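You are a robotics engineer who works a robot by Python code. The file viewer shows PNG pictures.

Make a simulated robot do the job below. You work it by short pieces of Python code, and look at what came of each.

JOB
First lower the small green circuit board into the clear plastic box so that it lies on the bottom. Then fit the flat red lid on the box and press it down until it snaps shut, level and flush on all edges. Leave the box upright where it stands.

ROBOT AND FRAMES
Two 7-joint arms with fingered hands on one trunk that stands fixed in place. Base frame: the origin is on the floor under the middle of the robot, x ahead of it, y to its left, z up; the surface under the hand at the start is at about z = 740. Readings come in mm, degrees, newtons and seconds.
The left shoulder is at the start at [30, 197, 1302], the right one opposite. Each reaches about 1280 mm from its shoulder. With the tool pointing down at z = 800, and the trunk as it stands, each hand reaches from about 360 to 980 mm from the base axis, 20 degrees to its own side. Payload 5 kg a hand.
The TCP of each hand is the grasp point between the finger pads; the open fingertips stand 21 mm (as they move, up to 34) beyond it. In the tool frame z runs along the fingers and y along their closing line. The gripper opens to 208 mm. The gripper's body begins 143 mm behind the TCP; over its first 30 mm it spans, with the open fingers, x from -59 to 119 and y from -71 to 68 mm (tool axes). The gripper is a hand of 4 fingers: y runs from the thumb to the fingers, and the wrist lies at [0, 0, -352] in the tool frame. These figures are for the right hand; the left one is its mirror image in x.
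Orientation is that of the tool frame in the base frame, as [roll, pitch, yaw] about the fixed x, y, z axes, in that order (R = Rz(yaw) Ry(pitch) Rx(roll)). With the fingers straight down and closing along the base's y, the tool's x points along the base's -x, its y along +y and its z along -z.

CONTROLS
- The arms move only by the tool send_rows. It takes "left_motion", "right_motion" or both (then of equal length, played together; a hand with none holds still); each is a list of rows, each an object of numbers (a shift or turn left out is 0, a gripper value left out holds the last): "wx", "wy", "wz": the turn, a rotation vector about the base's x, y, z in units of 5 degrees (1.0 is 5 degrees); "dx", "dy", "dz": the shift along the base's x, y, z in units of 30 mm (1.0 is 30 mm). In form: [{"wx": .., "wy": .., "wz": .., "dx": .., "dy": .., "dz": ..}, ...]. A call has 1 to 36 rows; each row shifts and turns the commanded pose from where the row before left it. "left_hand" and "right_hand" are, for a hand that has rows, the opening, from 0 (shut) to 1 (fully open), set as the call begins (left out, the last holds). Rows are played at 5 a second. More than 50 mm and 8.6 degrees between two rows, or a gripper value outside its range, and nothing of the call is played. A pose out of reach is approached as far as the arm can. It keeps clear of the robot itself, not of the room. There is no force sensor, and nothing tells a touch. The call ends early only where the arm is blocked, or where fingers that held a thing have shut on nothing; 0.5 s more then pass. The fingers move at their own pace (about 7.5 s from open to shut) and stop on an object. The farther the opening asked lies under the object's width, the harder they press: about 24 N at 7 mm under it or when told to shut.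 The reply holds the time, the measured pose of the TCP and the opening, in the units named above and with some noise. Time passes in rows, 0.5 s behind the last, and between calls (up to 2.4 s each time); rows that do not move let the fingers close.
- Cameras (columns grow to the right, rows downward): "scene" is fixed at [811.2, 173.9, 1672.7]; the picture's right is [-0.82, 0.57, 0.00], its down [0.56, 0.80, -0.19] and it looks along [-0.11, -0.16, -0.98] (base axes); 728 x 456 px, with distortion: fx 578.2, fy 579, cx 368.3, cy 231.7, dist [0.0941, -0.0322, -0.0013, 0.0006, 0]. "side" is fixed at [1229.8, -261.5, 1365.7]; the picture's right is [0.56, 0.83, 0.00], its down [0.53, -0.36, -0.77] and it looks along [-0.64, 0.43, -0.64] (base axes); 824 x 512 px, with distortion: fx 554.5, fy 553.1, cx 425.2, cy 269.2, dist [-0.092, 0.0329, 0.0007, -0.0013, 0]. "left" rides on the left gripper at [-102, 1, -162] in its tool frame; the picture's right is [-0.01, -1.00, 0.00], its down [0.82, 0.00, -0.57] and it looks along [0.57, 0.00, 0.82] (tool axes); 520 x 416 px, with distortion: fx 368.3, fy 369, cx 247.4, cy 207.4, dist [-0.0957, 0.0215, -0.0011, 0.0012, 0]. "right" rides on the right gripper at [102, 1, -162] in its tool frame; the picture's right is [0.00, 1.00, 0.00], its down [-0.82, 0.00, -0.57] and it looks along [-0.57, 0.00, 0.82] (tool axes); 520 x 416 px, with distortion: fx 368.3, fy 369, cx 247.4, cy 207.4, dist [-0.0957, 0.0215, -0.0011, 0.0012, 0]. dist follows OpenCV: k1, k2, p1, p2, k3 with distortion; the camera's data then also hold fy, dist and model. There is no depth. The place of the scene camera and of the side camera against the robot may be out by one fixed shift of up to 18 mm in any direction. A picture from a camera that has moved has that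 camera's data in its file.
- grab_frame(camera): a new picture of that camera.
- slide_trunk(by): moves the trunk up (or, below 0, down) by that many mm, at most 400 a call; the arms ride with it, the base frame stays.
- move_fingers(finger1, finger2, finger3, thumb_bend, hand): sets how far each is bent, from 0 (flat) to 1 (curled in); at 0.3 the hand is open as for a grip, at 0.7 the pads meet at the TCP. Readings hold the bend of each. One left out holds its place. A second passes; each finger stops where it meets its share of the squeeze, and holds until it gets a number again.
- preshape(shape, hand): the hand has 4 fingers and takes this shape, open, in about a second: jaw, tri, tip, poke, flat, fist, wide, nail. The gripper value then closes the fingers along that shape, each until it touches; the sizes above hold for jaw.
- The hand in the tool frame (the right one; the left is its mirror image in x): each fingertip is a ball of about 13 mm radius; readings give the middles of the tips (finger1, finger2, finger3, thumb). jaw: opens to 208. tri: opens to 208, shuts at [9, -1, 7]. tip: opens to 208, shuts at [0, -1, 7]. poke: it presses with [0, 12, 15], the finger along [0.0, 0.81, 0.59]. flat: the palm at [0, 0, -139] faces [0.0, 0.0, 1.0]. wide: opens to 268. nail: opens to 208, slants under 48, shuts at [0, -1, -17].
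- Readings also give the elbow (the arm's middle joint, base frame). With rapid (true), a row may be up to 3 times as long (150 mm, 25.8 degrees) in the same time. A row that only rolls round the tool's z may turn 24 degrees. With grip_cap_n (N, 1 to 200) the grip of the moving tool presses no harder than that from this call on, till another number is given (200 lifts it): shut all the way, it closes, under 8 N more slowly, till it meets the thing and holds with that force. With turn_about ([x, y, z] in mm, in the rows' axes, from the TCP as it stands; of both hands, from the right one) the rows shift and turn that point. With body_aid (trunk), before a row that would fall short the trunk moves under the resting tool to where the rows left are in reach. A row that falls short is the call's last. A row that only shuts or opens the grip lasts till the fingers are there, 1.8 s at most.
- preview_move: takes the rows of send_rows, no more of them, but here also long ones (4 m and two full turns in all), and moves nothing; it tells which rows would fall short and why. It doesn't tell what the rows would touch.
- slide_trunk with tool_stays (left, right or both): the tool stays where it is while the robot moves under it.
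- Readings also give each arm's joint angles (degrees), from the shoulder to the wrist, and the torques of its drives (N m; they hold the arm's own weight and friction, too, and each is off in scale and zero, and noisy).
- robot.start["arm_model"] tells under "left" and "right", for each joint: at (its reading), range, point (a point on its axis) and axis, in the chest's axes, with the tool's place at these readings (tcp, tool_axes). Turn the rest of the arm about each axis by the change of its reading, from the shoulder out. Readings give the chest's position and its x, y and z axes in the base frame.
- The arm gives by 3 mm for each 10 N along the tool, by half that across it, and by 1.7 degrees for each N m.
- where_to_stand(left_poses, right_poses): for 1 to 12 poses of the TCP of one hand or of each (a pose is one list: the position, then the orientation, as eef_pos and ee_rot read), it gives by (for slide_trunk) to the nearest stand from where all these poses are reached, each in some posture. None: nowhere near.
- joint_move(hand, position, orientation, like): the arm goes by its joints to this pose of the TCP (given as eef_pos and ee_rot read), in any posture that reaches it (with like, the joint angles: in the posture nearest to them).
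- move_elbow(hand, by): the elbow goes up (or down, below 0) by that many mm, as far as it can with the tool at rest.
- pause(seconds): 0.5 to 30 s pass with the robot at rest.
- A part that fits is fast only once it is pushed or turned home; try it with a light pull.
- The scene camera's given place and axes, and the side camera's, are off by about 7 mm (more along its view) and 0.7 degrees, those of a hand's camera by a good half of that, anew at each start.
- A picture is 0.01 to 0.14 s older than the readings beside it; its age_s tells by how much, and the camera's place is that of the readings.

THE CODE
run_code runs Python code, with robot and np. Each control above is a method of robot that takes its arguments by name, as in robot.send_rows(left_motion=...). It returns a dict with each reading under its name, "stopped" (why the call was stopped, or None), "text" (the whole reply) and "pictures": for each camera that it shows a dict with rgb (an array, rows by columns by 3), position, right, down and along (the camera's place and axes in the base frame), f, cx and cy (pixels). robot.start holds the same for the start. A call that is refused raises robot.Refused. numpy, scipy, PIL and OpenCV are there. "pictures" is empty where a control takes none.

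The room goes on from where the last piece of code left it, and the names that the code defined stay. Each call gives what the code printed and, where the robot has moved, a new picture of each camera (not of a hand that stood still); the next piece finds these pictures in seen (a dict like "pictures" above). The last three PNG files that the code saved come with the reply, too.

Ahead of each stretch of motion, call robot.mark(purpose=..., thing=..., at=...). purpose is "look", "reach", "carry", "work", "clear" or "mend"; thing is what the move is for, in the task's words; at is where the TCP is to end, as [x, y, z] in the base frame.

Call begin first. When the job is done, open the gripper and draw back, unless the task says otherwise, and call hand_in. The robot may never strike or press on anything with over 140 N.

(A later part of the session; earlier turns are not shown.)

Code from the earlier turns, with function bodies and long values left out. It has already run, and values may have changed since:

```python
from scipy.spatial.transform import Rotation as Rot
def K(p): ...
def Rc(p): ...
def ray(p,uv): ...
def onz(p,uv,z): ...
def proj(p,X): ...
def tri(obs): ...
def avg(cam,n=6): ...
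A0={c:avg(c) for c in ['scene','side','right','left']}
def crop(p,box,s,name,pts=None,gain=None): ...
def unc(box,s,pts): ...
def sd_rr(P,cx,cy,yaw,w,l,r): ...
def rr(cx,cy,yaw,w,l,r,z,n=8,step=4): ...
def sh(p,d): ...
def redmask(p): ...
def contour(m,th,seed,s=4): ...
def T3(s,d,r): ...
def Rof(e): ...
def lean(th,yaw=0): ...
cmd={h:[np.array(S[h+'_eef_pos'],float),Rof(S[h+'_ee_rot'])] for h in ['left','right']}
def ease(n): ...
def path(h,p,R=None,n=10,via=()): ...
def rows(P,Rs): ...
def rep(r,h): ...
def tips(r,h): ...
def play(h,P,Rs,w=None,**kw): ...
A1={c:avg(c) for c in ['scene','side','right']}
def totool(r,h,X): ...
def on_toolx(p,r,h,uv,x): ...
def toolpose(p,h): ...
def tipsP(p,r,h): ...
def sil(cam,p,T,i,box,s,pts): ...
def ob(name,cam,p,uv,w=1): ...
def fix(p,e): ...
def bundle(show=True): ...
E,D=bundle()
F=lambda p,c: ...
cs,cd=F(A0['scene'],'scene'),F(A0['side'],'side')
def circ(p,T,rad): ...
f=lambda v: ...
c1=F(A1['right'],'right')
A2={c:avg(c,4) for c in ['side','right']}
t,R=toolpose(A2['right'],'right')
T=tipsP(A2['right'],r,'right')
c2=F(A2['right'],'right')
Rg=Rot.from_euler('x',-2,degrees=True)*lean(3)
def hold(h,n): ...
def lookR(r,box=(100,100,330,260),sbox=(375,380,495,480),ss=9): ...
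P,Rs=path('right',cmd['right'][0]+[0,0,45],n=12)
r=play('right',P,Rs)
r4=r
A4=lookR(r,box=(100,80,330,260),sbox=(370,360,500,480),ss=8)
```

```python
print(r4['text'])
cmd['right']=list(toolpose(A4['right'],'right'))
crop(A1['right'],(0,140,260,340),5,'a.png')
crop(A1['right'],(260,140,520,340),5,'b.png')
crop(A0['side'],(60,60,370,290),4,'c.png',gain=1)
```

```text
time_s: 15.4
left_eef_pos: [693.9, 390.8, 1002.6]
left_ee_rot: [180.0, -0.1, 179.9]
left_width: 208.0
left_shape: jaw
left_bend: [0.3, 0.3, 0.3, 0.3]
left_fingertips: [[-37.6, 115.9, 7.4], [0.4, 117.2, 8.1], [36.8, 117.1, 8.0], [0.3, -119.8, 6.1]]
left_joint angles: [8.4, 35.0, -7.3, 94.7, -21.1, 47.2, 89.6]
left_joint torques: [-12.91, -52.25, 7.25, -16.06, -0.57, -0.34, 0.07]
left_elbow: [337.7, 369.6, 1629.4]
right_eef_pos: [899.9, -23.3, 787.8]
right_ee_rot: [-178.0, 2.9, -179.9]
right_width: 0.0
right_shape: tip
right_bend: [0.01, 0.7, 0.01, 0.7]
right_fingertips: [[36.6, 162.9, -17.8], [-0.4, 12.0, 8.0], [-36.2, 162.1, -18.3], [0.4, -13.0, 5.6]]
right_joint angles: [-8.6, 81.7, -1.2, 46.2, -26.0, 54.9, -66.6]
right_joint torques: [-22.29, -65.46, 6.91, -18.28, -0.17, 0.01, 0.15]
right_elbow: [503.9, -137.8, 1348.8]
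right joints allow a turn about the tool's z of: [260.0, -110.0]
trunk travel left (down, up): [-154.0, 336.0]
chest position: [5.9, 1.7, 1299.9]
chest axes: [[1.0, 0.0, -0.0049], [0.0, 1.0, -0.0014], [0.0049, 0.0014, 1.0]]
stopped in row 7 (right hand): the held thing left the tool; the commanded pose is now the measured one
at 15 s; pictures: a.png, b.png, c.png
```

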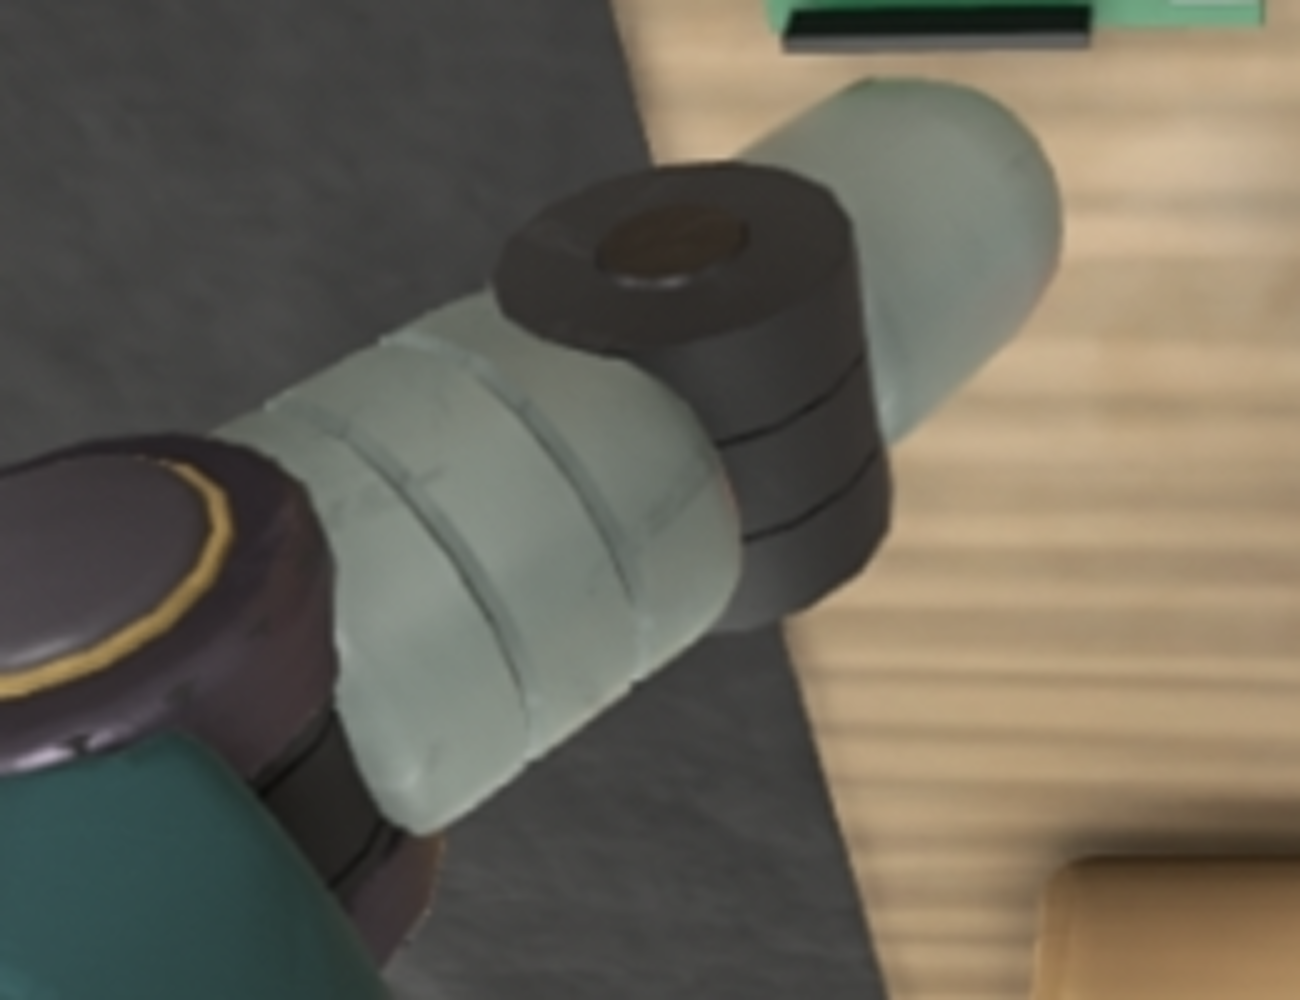

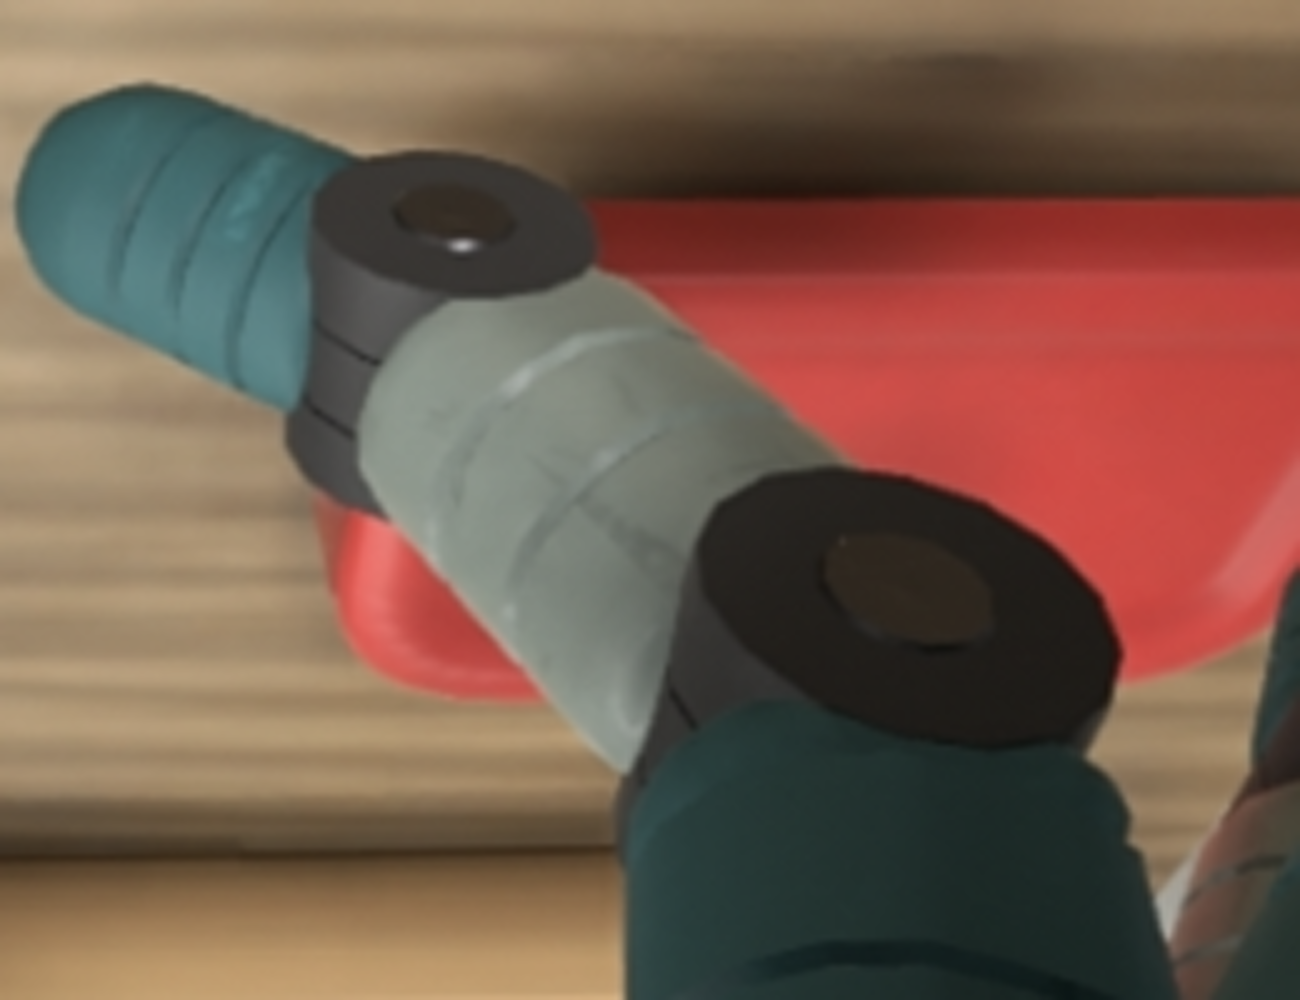

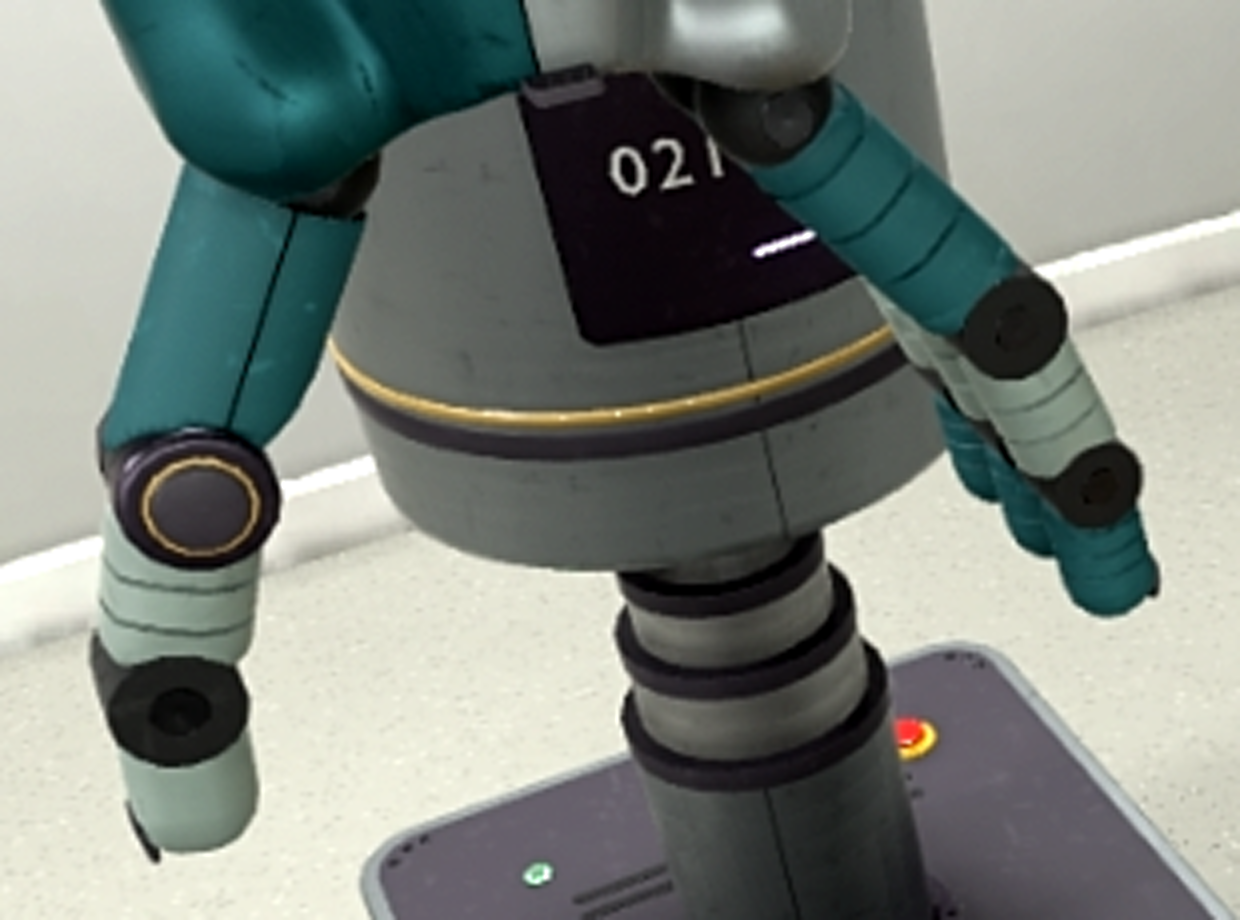

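```python
def ontx(p,tp,uv,x):
    t,R=tp; o=R.inv().apply(p['position']-t); d=R.inv().apply(ray(p,uv)); return (o+d*((x-o[0])/d[:,:1]))[:,1:]
tp0=toolpose(A0['right'],'right');tp1=toolpose(A1['right'],'right');tp4=toolpose(A4['right'],'right');c4=F(A4['right'],'right')
for n,a,b in [('tDIP',unc((0,140),5,(672,245)),unc((340,290),5,(360,595))),('tPIP',unc((0,140),5,(40,560)),unc((340,290),5,(220,527))),('fDIP',unc((260,140),5,(457,212)),unc((340,290),5,(695,426))),('fPIP',unc((260,140),5,(908,590)),unc((340,290),5,(763,233)))]:
    for hw in [14,17,20,23]: print(n,hw,ontx(c1,tp1,a,hw),ontx(cd,tp1,b,-hw))
print('open thumb DIP,PIP',ontx(cd,tp0,unc((60,60),4,(180,712)),-19),ontx(cd,tp0,unc((60,60),4,(200,507)),-23))
print('open finger DIP,PIP,MCP',ontx(cd,tp0,unc((60,60),4,[(1100,487),(1015,325),(783,120)]),-37-16.5))
print('thumb dorsal',ontx(c1,tp1,unc((0,140),5,[(870,78),(740,155),(380,340),(215,430)]),0))
print('thumb ventral',ontx(c1,tp1,unc((0,140),5,[(1020,325),(895,440),(700,640),(430,830)]),0))
print('finger dorsal',ontx(c1,tp1,unc((260,140),5,[(190,92),(350,155),(640,290),(850,462)]),0))
print('finger ventral',ontx(c1,tp1,unc((260,140),5,[(80,310),(285,410),(385,515),(620,770)]),0))
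print('nail thumb open',ontx(cd,tp0,unc((75,215),12,[(290,722),(205,550)]),-8))
print('nail thumb shut',ontx(cd,tp4,unc((370,360),8,[(492,618),(440,590)]),-8))
print('nail thumb 26',ontx(cd,tp1,unc((390,365),11,[(312,688)]),-8),'finger',ontx(cd,tp1,unc((390,365),11,[(750,428)]),-7))
```

```text
tDIP 14 [[-44.49 -20.56]] [[-43.06 -23.13]]
tDIP 17 [[-42.67 -25.38]] [[-44.59 -26.85]]
tDIP 20 [[-40.84 -30.2 ]] [[-46.11 -30.57]]
tDIP 23 [[-39.01 -35.02]] [[-47.64 -34.29]]
tPIP 14 [[-80.46 -62.29]] [[-73.44 -64.43]]
tPIP 17 [[-77.36 -65.63]] [[-74.72 -67.82]]
tPIP 20 [[-74.25 -68.97]] [[-76.   -71.21]]
tPIP 23 [[-71.15 -72.31]] [[-77.29 -74.6 ]]
fDIP 14 [[ 51.43 -16.18]] [[ 50.16 -18.65]]
fDIP 17 [[ 49.85 -21.15]] [[ 47.89 -22.41]]
fDIP 20 [[ 48.27 -26.13]] [[ 45.62 -26.16]]
fDIP 23 [[ 46.69 -31.11]] [[ 43.35 -29.92]]
fPIP 14 [[ 71.42 -65.86]] [[ 70.66 -67.81]]
fPIP 17 [[ 69.13 -69.07]] [[ 68.22 -71.18]]
fPIP 20 [[ 66.85 -72.28]] [[ 65.79 -74.54]]
fPIP 23 [[ 64.56 -75.49]] [[ 63.36 -77.91]]
open thumb DIP,PIP [[-113.91  -28.42]] [[-92.74 -78.85]]
open finger DIP,PIP,MCP [[ 110.05  -28.72]
 [  92.95  -80.5 ]
 [  46.04 -143.98]]
thumb dorsal [[-38.86  38.92]
 [-50.25  20.61]
 [-77.51 -14.81]
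 [-87.66 -28.94]]
thumb ventral [[-15.6  -12.86]
 [-24.75 -30.43]
 [-36.01 -55.25]
 [-50.66 -74.22]]
finger dorsal [[ 33.9   34.07]
 [ 49.77  19.13]
 [ 73.53  -7.75]
 [ 83.8  -34.7 ]]
finger ventral [[ 18.6  -10.68]
 [ 35.83 -26.62]
 [ 41.99 -40.97]
 [ 53.47 -68.86]]
nail thumb open [[-133.4    15.76]
 [-133.44   -2.51]]
nail thumb shut [[-18.67  21.79]
 [-28.01   8.  ]]
nail thumb 26 [[-34.82  19.6 ]] finger [[23.19 18.86]]
at 15 s; pictures: none, as the robot has not moved
```

```python
print(onz(c4,unc((100,80),5,[(153,42),(769,39),(230,448)]),740.35),onz(c4,unc((100,80),5,[(710,380)]),749.3))
robot.mark(purpose='mend',thing='small green circuit board',at=[899.5,-70,761])
r=robot.move_fingers(finger1=0,finger2=0.49,finger3=0,thumb_bend=0.70,hand='right'); rep(r,'right'); r5=r
A5=lookR(r,box=(100,80,400,280),sbox=(370,330,530,480),ss=7)
```

```text
[[863.78 -84.34 740.35]
 [864.03 -15.99 740.35]
 [916.73 -84.88 740.35]] [[901.36 -22.73 749.3 ]]
t 16.8 stopped None cmd [900.05 -23.05 785.69] [-178.11    2.97 -179.98]
  eef_pos [900.9, -22.8, 785.8]
  ee_rot [-178.0, 2.9, -179.9]
  width 169.0
  bend [0.01, 0.67, 0.1, 0.7]
  fingertips [[37.4, 163.3, -19.8], [0.5, 20.9, 7.8], [-37.1, 146.1, -5.4], [0.0, -15.0, 6.1]]
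  joint angles [-8.6, 81.9, -1.2, 46.0, -25.9, 55.1, -66.6]
  joint torques [-20.75, -65.63, 8.28, -16.98, -0.16, -0.07, 0.15]
  tips base [[862.5, 141.0, 798.0], [900.8, -2.2, 777.3], [937.7, 123.5, 788.0], [901.2, -38.0, 780.2]]
settled [900.11 -23.38 785.13] [-178.07    2.88 -179.99]
[[862.01 140.49 797.53]
 [900.04  -2.75 776.62]
 [937.11 122.83 787.48]
 [900.39 -38.57 779.55]]
at 17 s; pictures: scene, right, side, a.png, b.png
```

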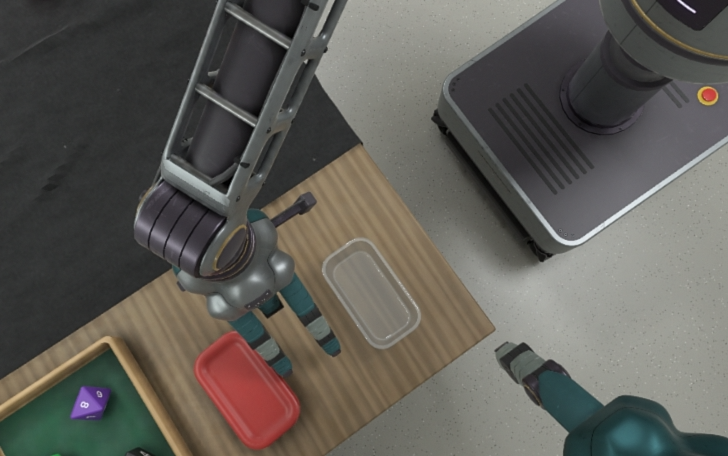

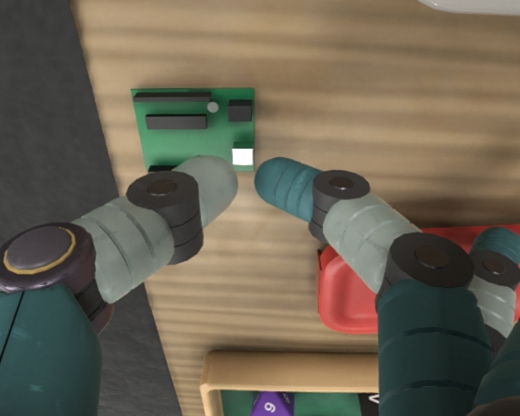

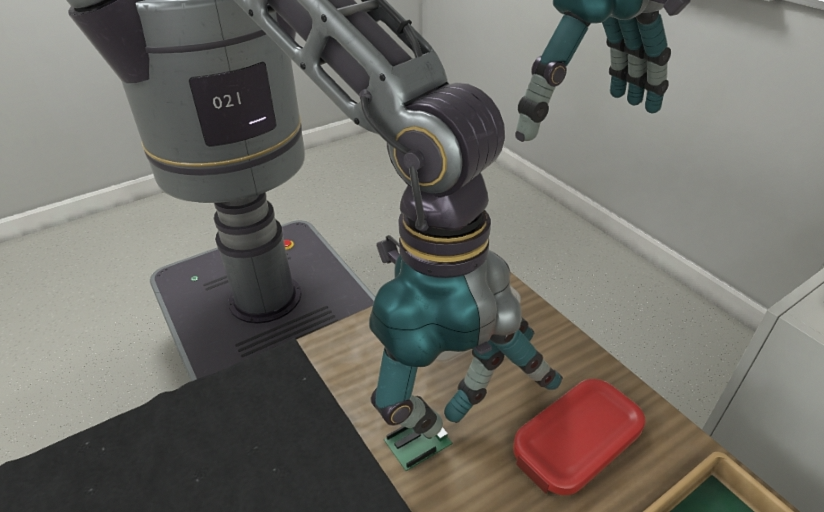

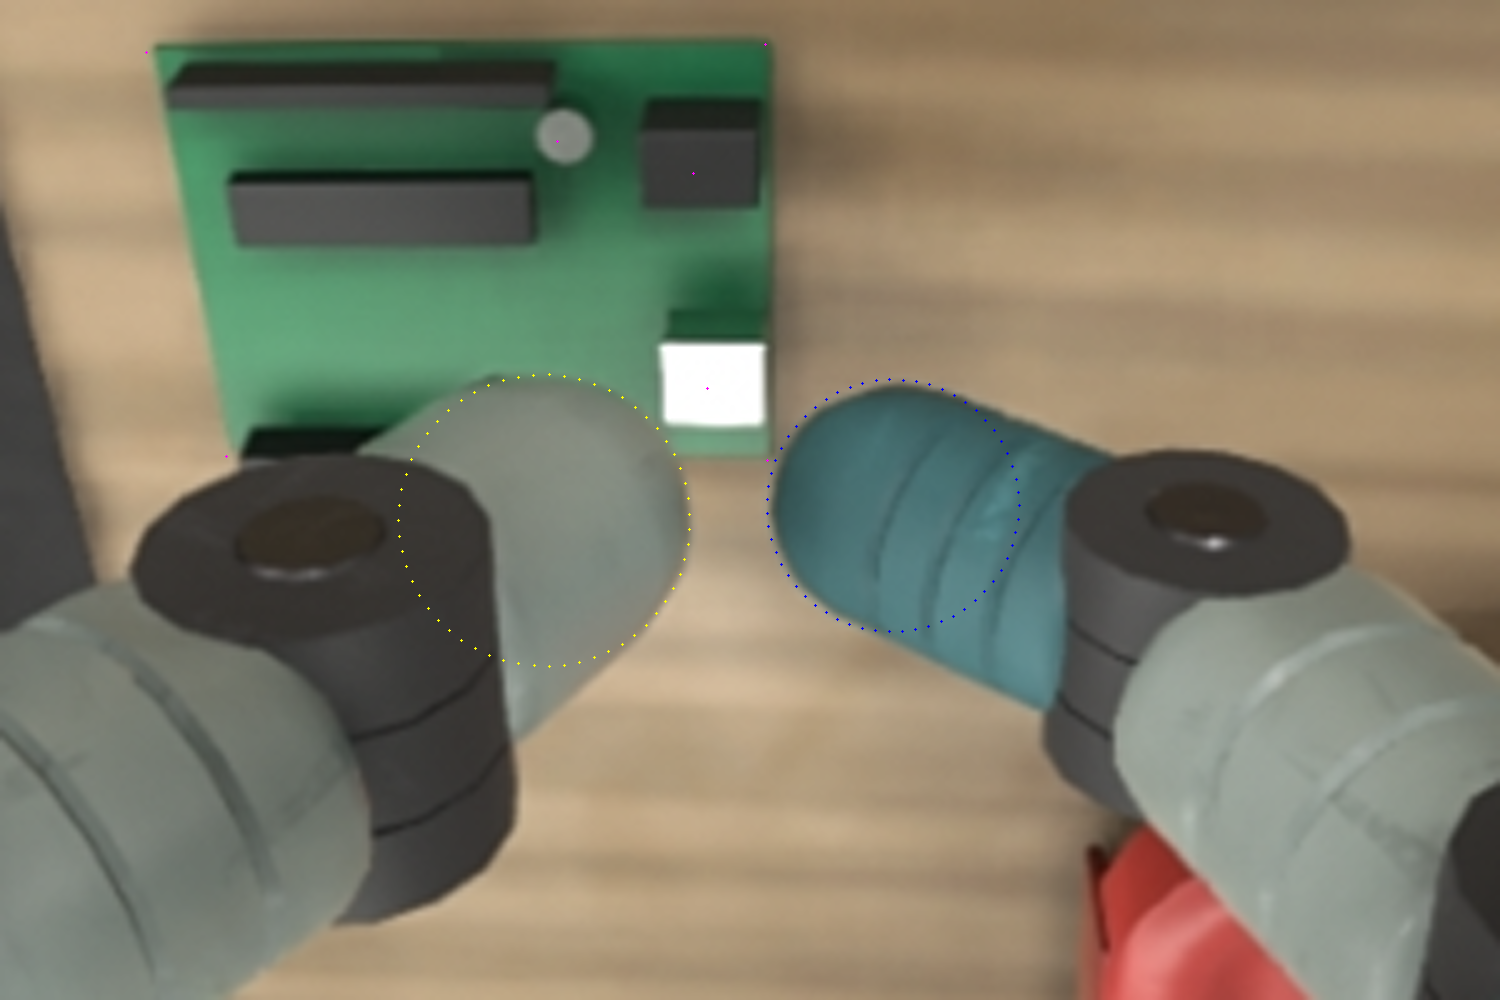

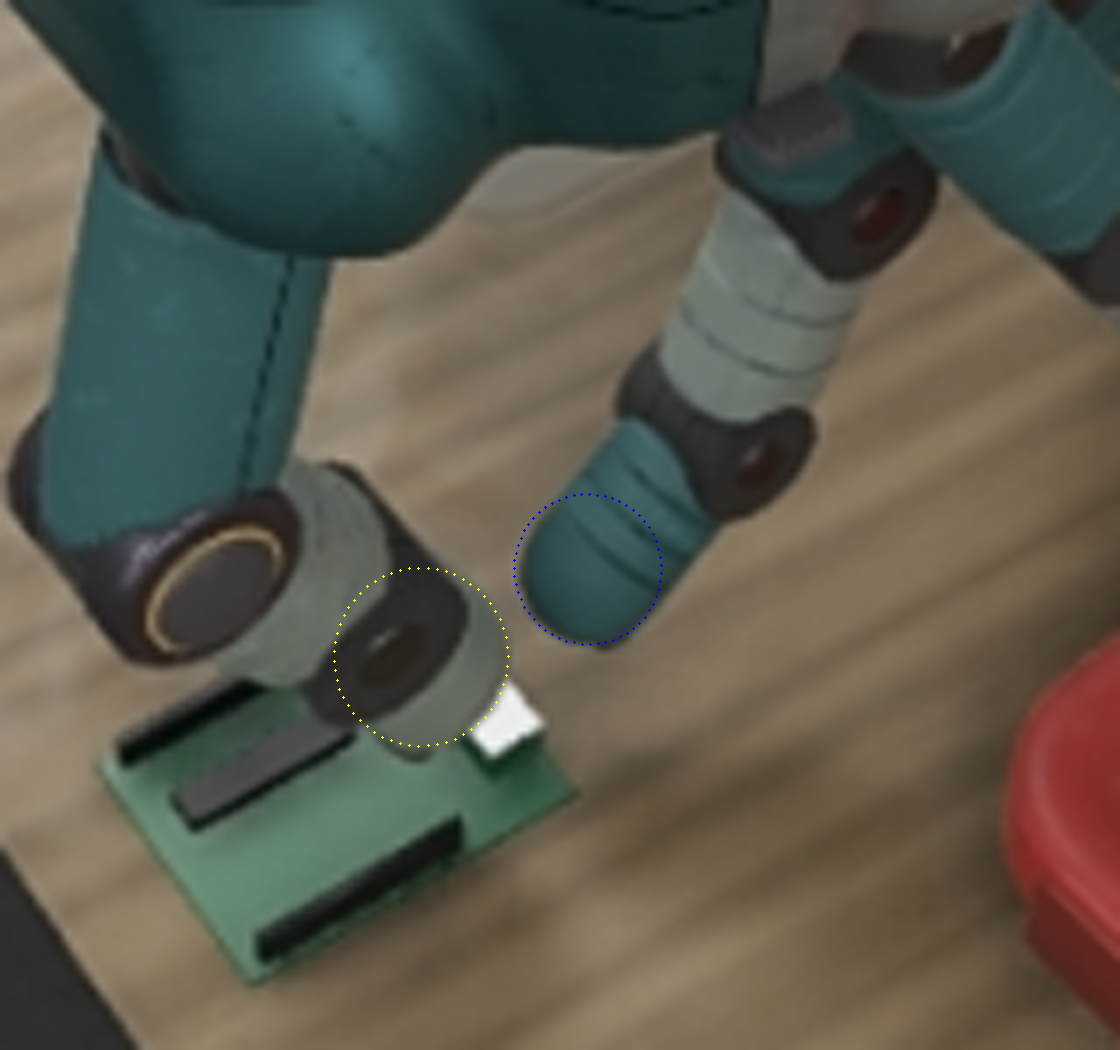

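```python
print(r5['text'])
B=avg('right',1); crop(B,(0,0,520,416),2,'a.png')
```

```text
time_s: 16.8
left_eef_pos: [693.9, 390.8, 1002.5]
left_ee_rot: [180.0, -0.1, 179.9]
left_width: 208.0
left_shape: jaw
left_bend: [0.3, 0.3, 0.3, 0.3]
left_fingertips: [[-37.6, 115.9, 7.4], [0.4, 117.2, 8.1], [36.8, 117.1, 8.0], [0.3, -119.8, 6.1]]
left_joint angles: [8.4, 35.0, -7.3, 94.7, -21.1, 47.2, 89.6]
left_joint torques: [-12.0, -51.4, 7.55, -15.7, -0.43, -0.11, -0.02]
left_elbow: [333.7, 368.0, 1630.1]
right_eef_pos: [900.9, -22.8, 785.8]
right_ee_rot: [-178.0, 2.9, -179.9]
right_width: 169.0
right_shape: fingers
right_bend: [0.01, 0.67, 0.1, 0.7]
right_fingertips: [[37.4, 163.3, -19.8], [0.5, 20.9, 7.8], [-37.1, 146.1, -5.4], [0.0, -15.0, 6.1]]
right_joint angles: [-8.6, 81.9, -1.2, 46.0, -25.9, 55.1, -66.6]
right_joint torques: [-20.75, -65.63, 8.28, -16.98, -0.16, -0.07, 0.15]
right_elbow: [503.9, -137.8, 1348.8]
trunk travel left (down, up): [-154.0, 336.0]
chest position: [6.0, 1.7, 1299.9]
chest axes: [[1.0, 0.0, -0.005], [0.0, 1.0, -0.0014], [0.005, 0.0014, 1.0]]
at 17 s; pictures: a.png
```

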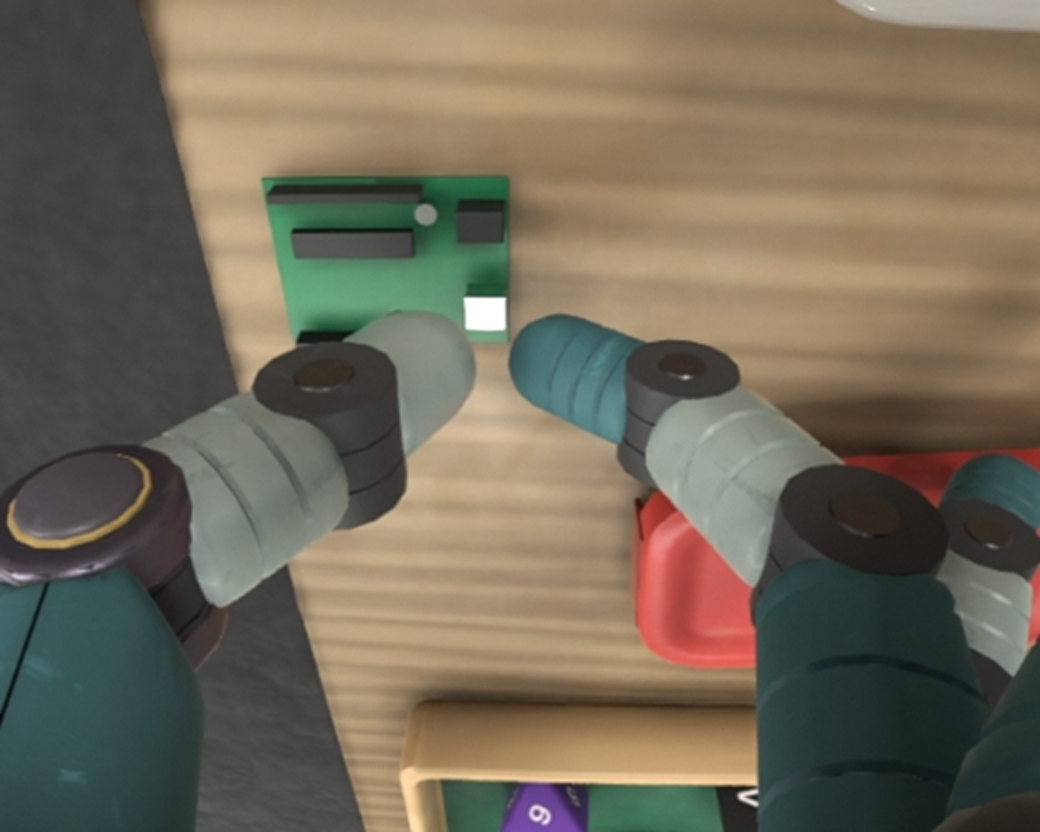

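```python
P,Rs=path('right',[899.4,-69,780],lean(0),n=6)
r=play('right',P,Rs,grip_cap_n=200)
if r['right_bend'][1]>0.52:
    r=robot.move_fingers(finger2=0.49,finger3=0,hand='right'); rep(r,'right')
r6=r
A6=lookR(r,box=(150,80,450,280),sbox=(340,330,530,480),ss=6)
```

```text
t 18.5 stopped None cmd [899.4 -69.  780. ] [180.   0. 180.]
  eef_pos [898.0, -68.2, 781.5]
  ee_rot [-179.8, -0.2, -179.8]
  width 169.4
  bend [0.0, 0.51, 0.0, 0.7]
  fingertips [[37.0, 164.4, -19.7], [-0.3, 63.0, 8.7], [-37.3, 162.4, -18.5], [0.0, -15.0, 6.1]]
  joint angles [-4.1, 82.2, 0.7, 42.8, -24.5, 58.8, -72.6]
  joint torques [-21.72, -66.63, 7.58, -18.11, 0.24, 0.26, 0.15]
  tips base [[860.5, 96.1, 800.8], [898.0, -5.2, 772.6], [934.8, 94.4, 799.3], [898.0, -83.2, 775.5]]
settled [898.79 -68.64 779.37] [-179.92   -0.08 -179.62]
[[860.73  95.54 798.89]
 [898.66  -5.65 770.58]
 [935.04  94.03 797.59]
 [898.88 -83.65 773.29]]
at 19 s; pictures: scene, right, side, a.png, b.png
```

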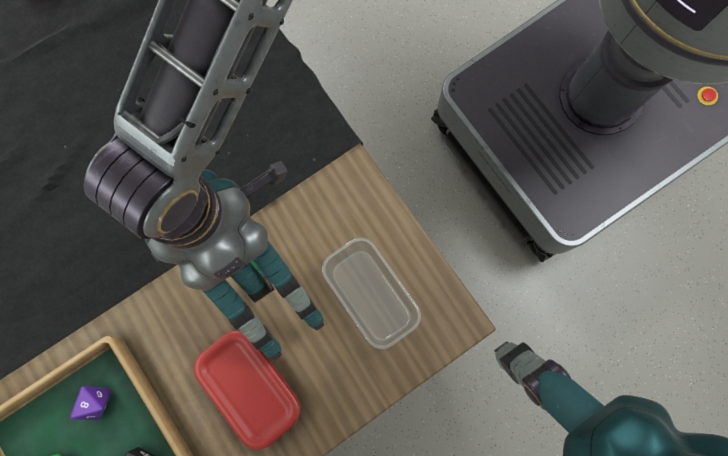

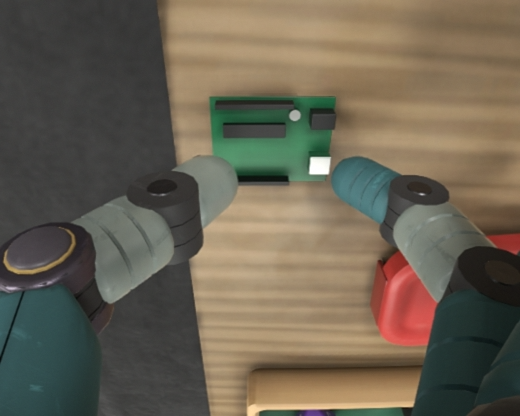

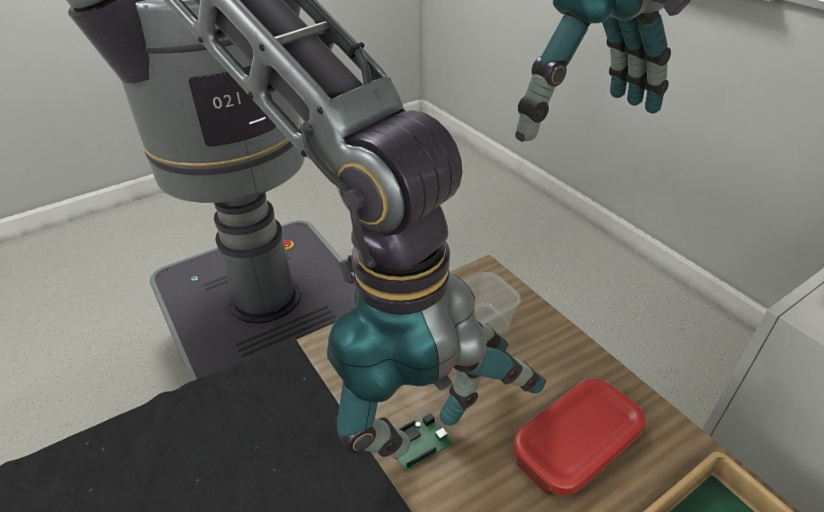

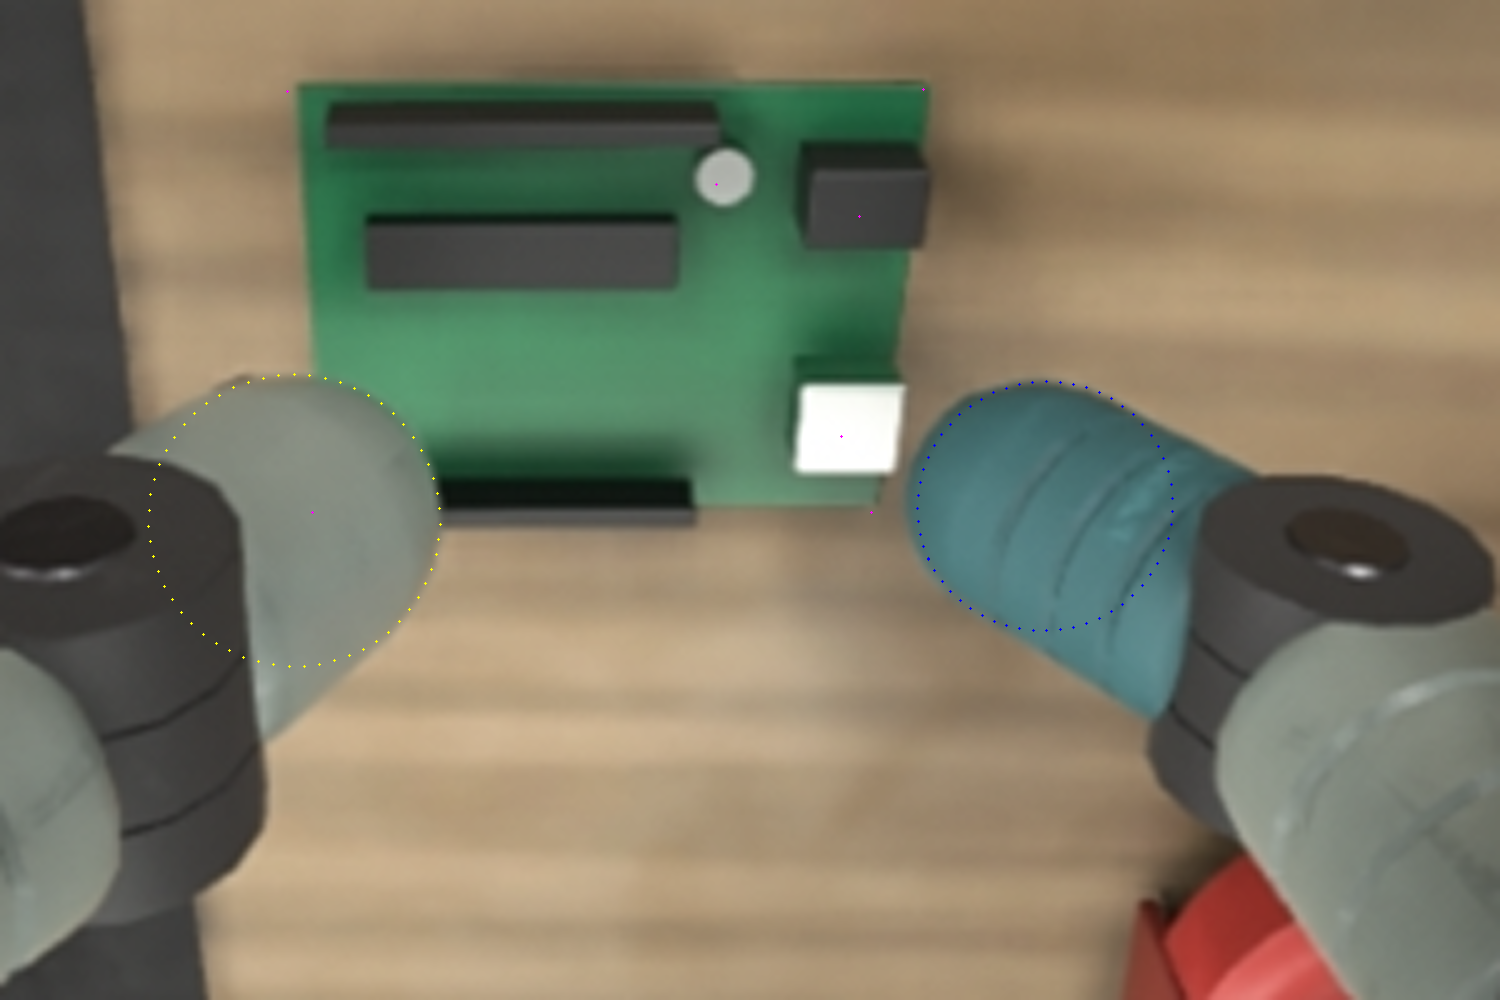

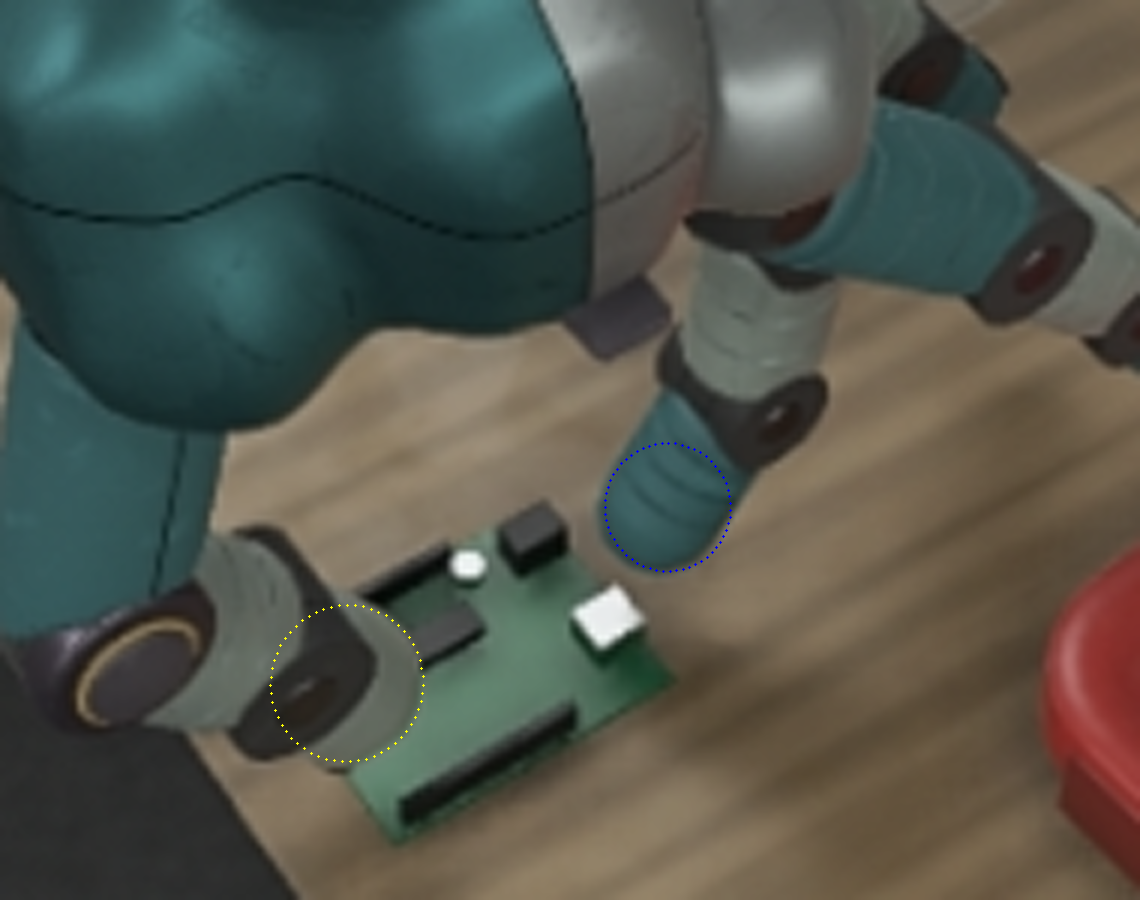

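```python
r=robot.move_fingers(finger2=0.465,hand='right'); rep(r,'right')
if r['right_fingertips'][1][1]>66:
    P,Rs=path('right',[899.4,-69,760.0],lean(0,-0.4),n=5)
    r=play('right',P,Rs)
r7=r
A7=lookR(r,box=(150,80,450,280),sbox=(340,350,500,490),ss=7)
```

```text
t 19.5 stopped None cmd [899.4 -69.  780. ] [180.   0. 180.]
  eef_pos [898.2, -68.3, 781.8]
  ee_rot [-179.8, -0.1, -179.8]
  width 169.4
  bend [0.0, 0.46, 0.0, 0.7]
  fingertips [[37.0, 164.4, -19.7], [-0.3, 75.9, 9.3], [-37.3, 162.4, -18.5], [0.0, -15.0, 6.1]]
  joint angles [-4.1, 82.2, 0.6, 42.8, -24.5, 58.8, -72.5]
  joint torques [-21.82, -65.5, 7.56, -17.59, -0.06, 0.16, 0.19]
  tips base [[860.7, 96.0, 801.0], [898.2, 7.6, 772.2], [935.0, 94.3, 799.7], [898.2, -83.3, 775.8]]
t 21.0 stopped None cmd [899.4 -69.  760. ] [180.    0.  179.6]
  eef_pos [899.5, -68.4, 764.1]
  ee_rot [-180.0, -0.1, 179.7]
  width 169.2
  bend [0.0, 0.46, 0.0, 0.7]
  fingertips [[37.0, 164.4, -19.7], [-0.3, 75.9, 9.3], [-37.3, 162.4, -18.5], [0.1, -15.1, 4.5]]
  joint angles [-3.6, 84.2, 0.7, 40.9, -24.4, 58.5, -72.6]
  joint torques [-19.19, -61.44, 7.39, -16.35, 0.4, -0.41, 0.07]
  tips base [[863.4, 96.2, 783.9], [900.2, 7.5, 754.8], [937.7, 93.8, 782.5], [899.3, -83.5, 759.6]]
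settled [900.34 -70.21 761.6 ] [179.91  -0.05 179.72]
[[864.17  94.33 781.6 ]
 [901.     5.7  752.42]
 [938.46  91.97 780.33]
 [900.16 -85.31 757.08]]
at 21 s; pictures: scene, right, side, a.png, b.png
```

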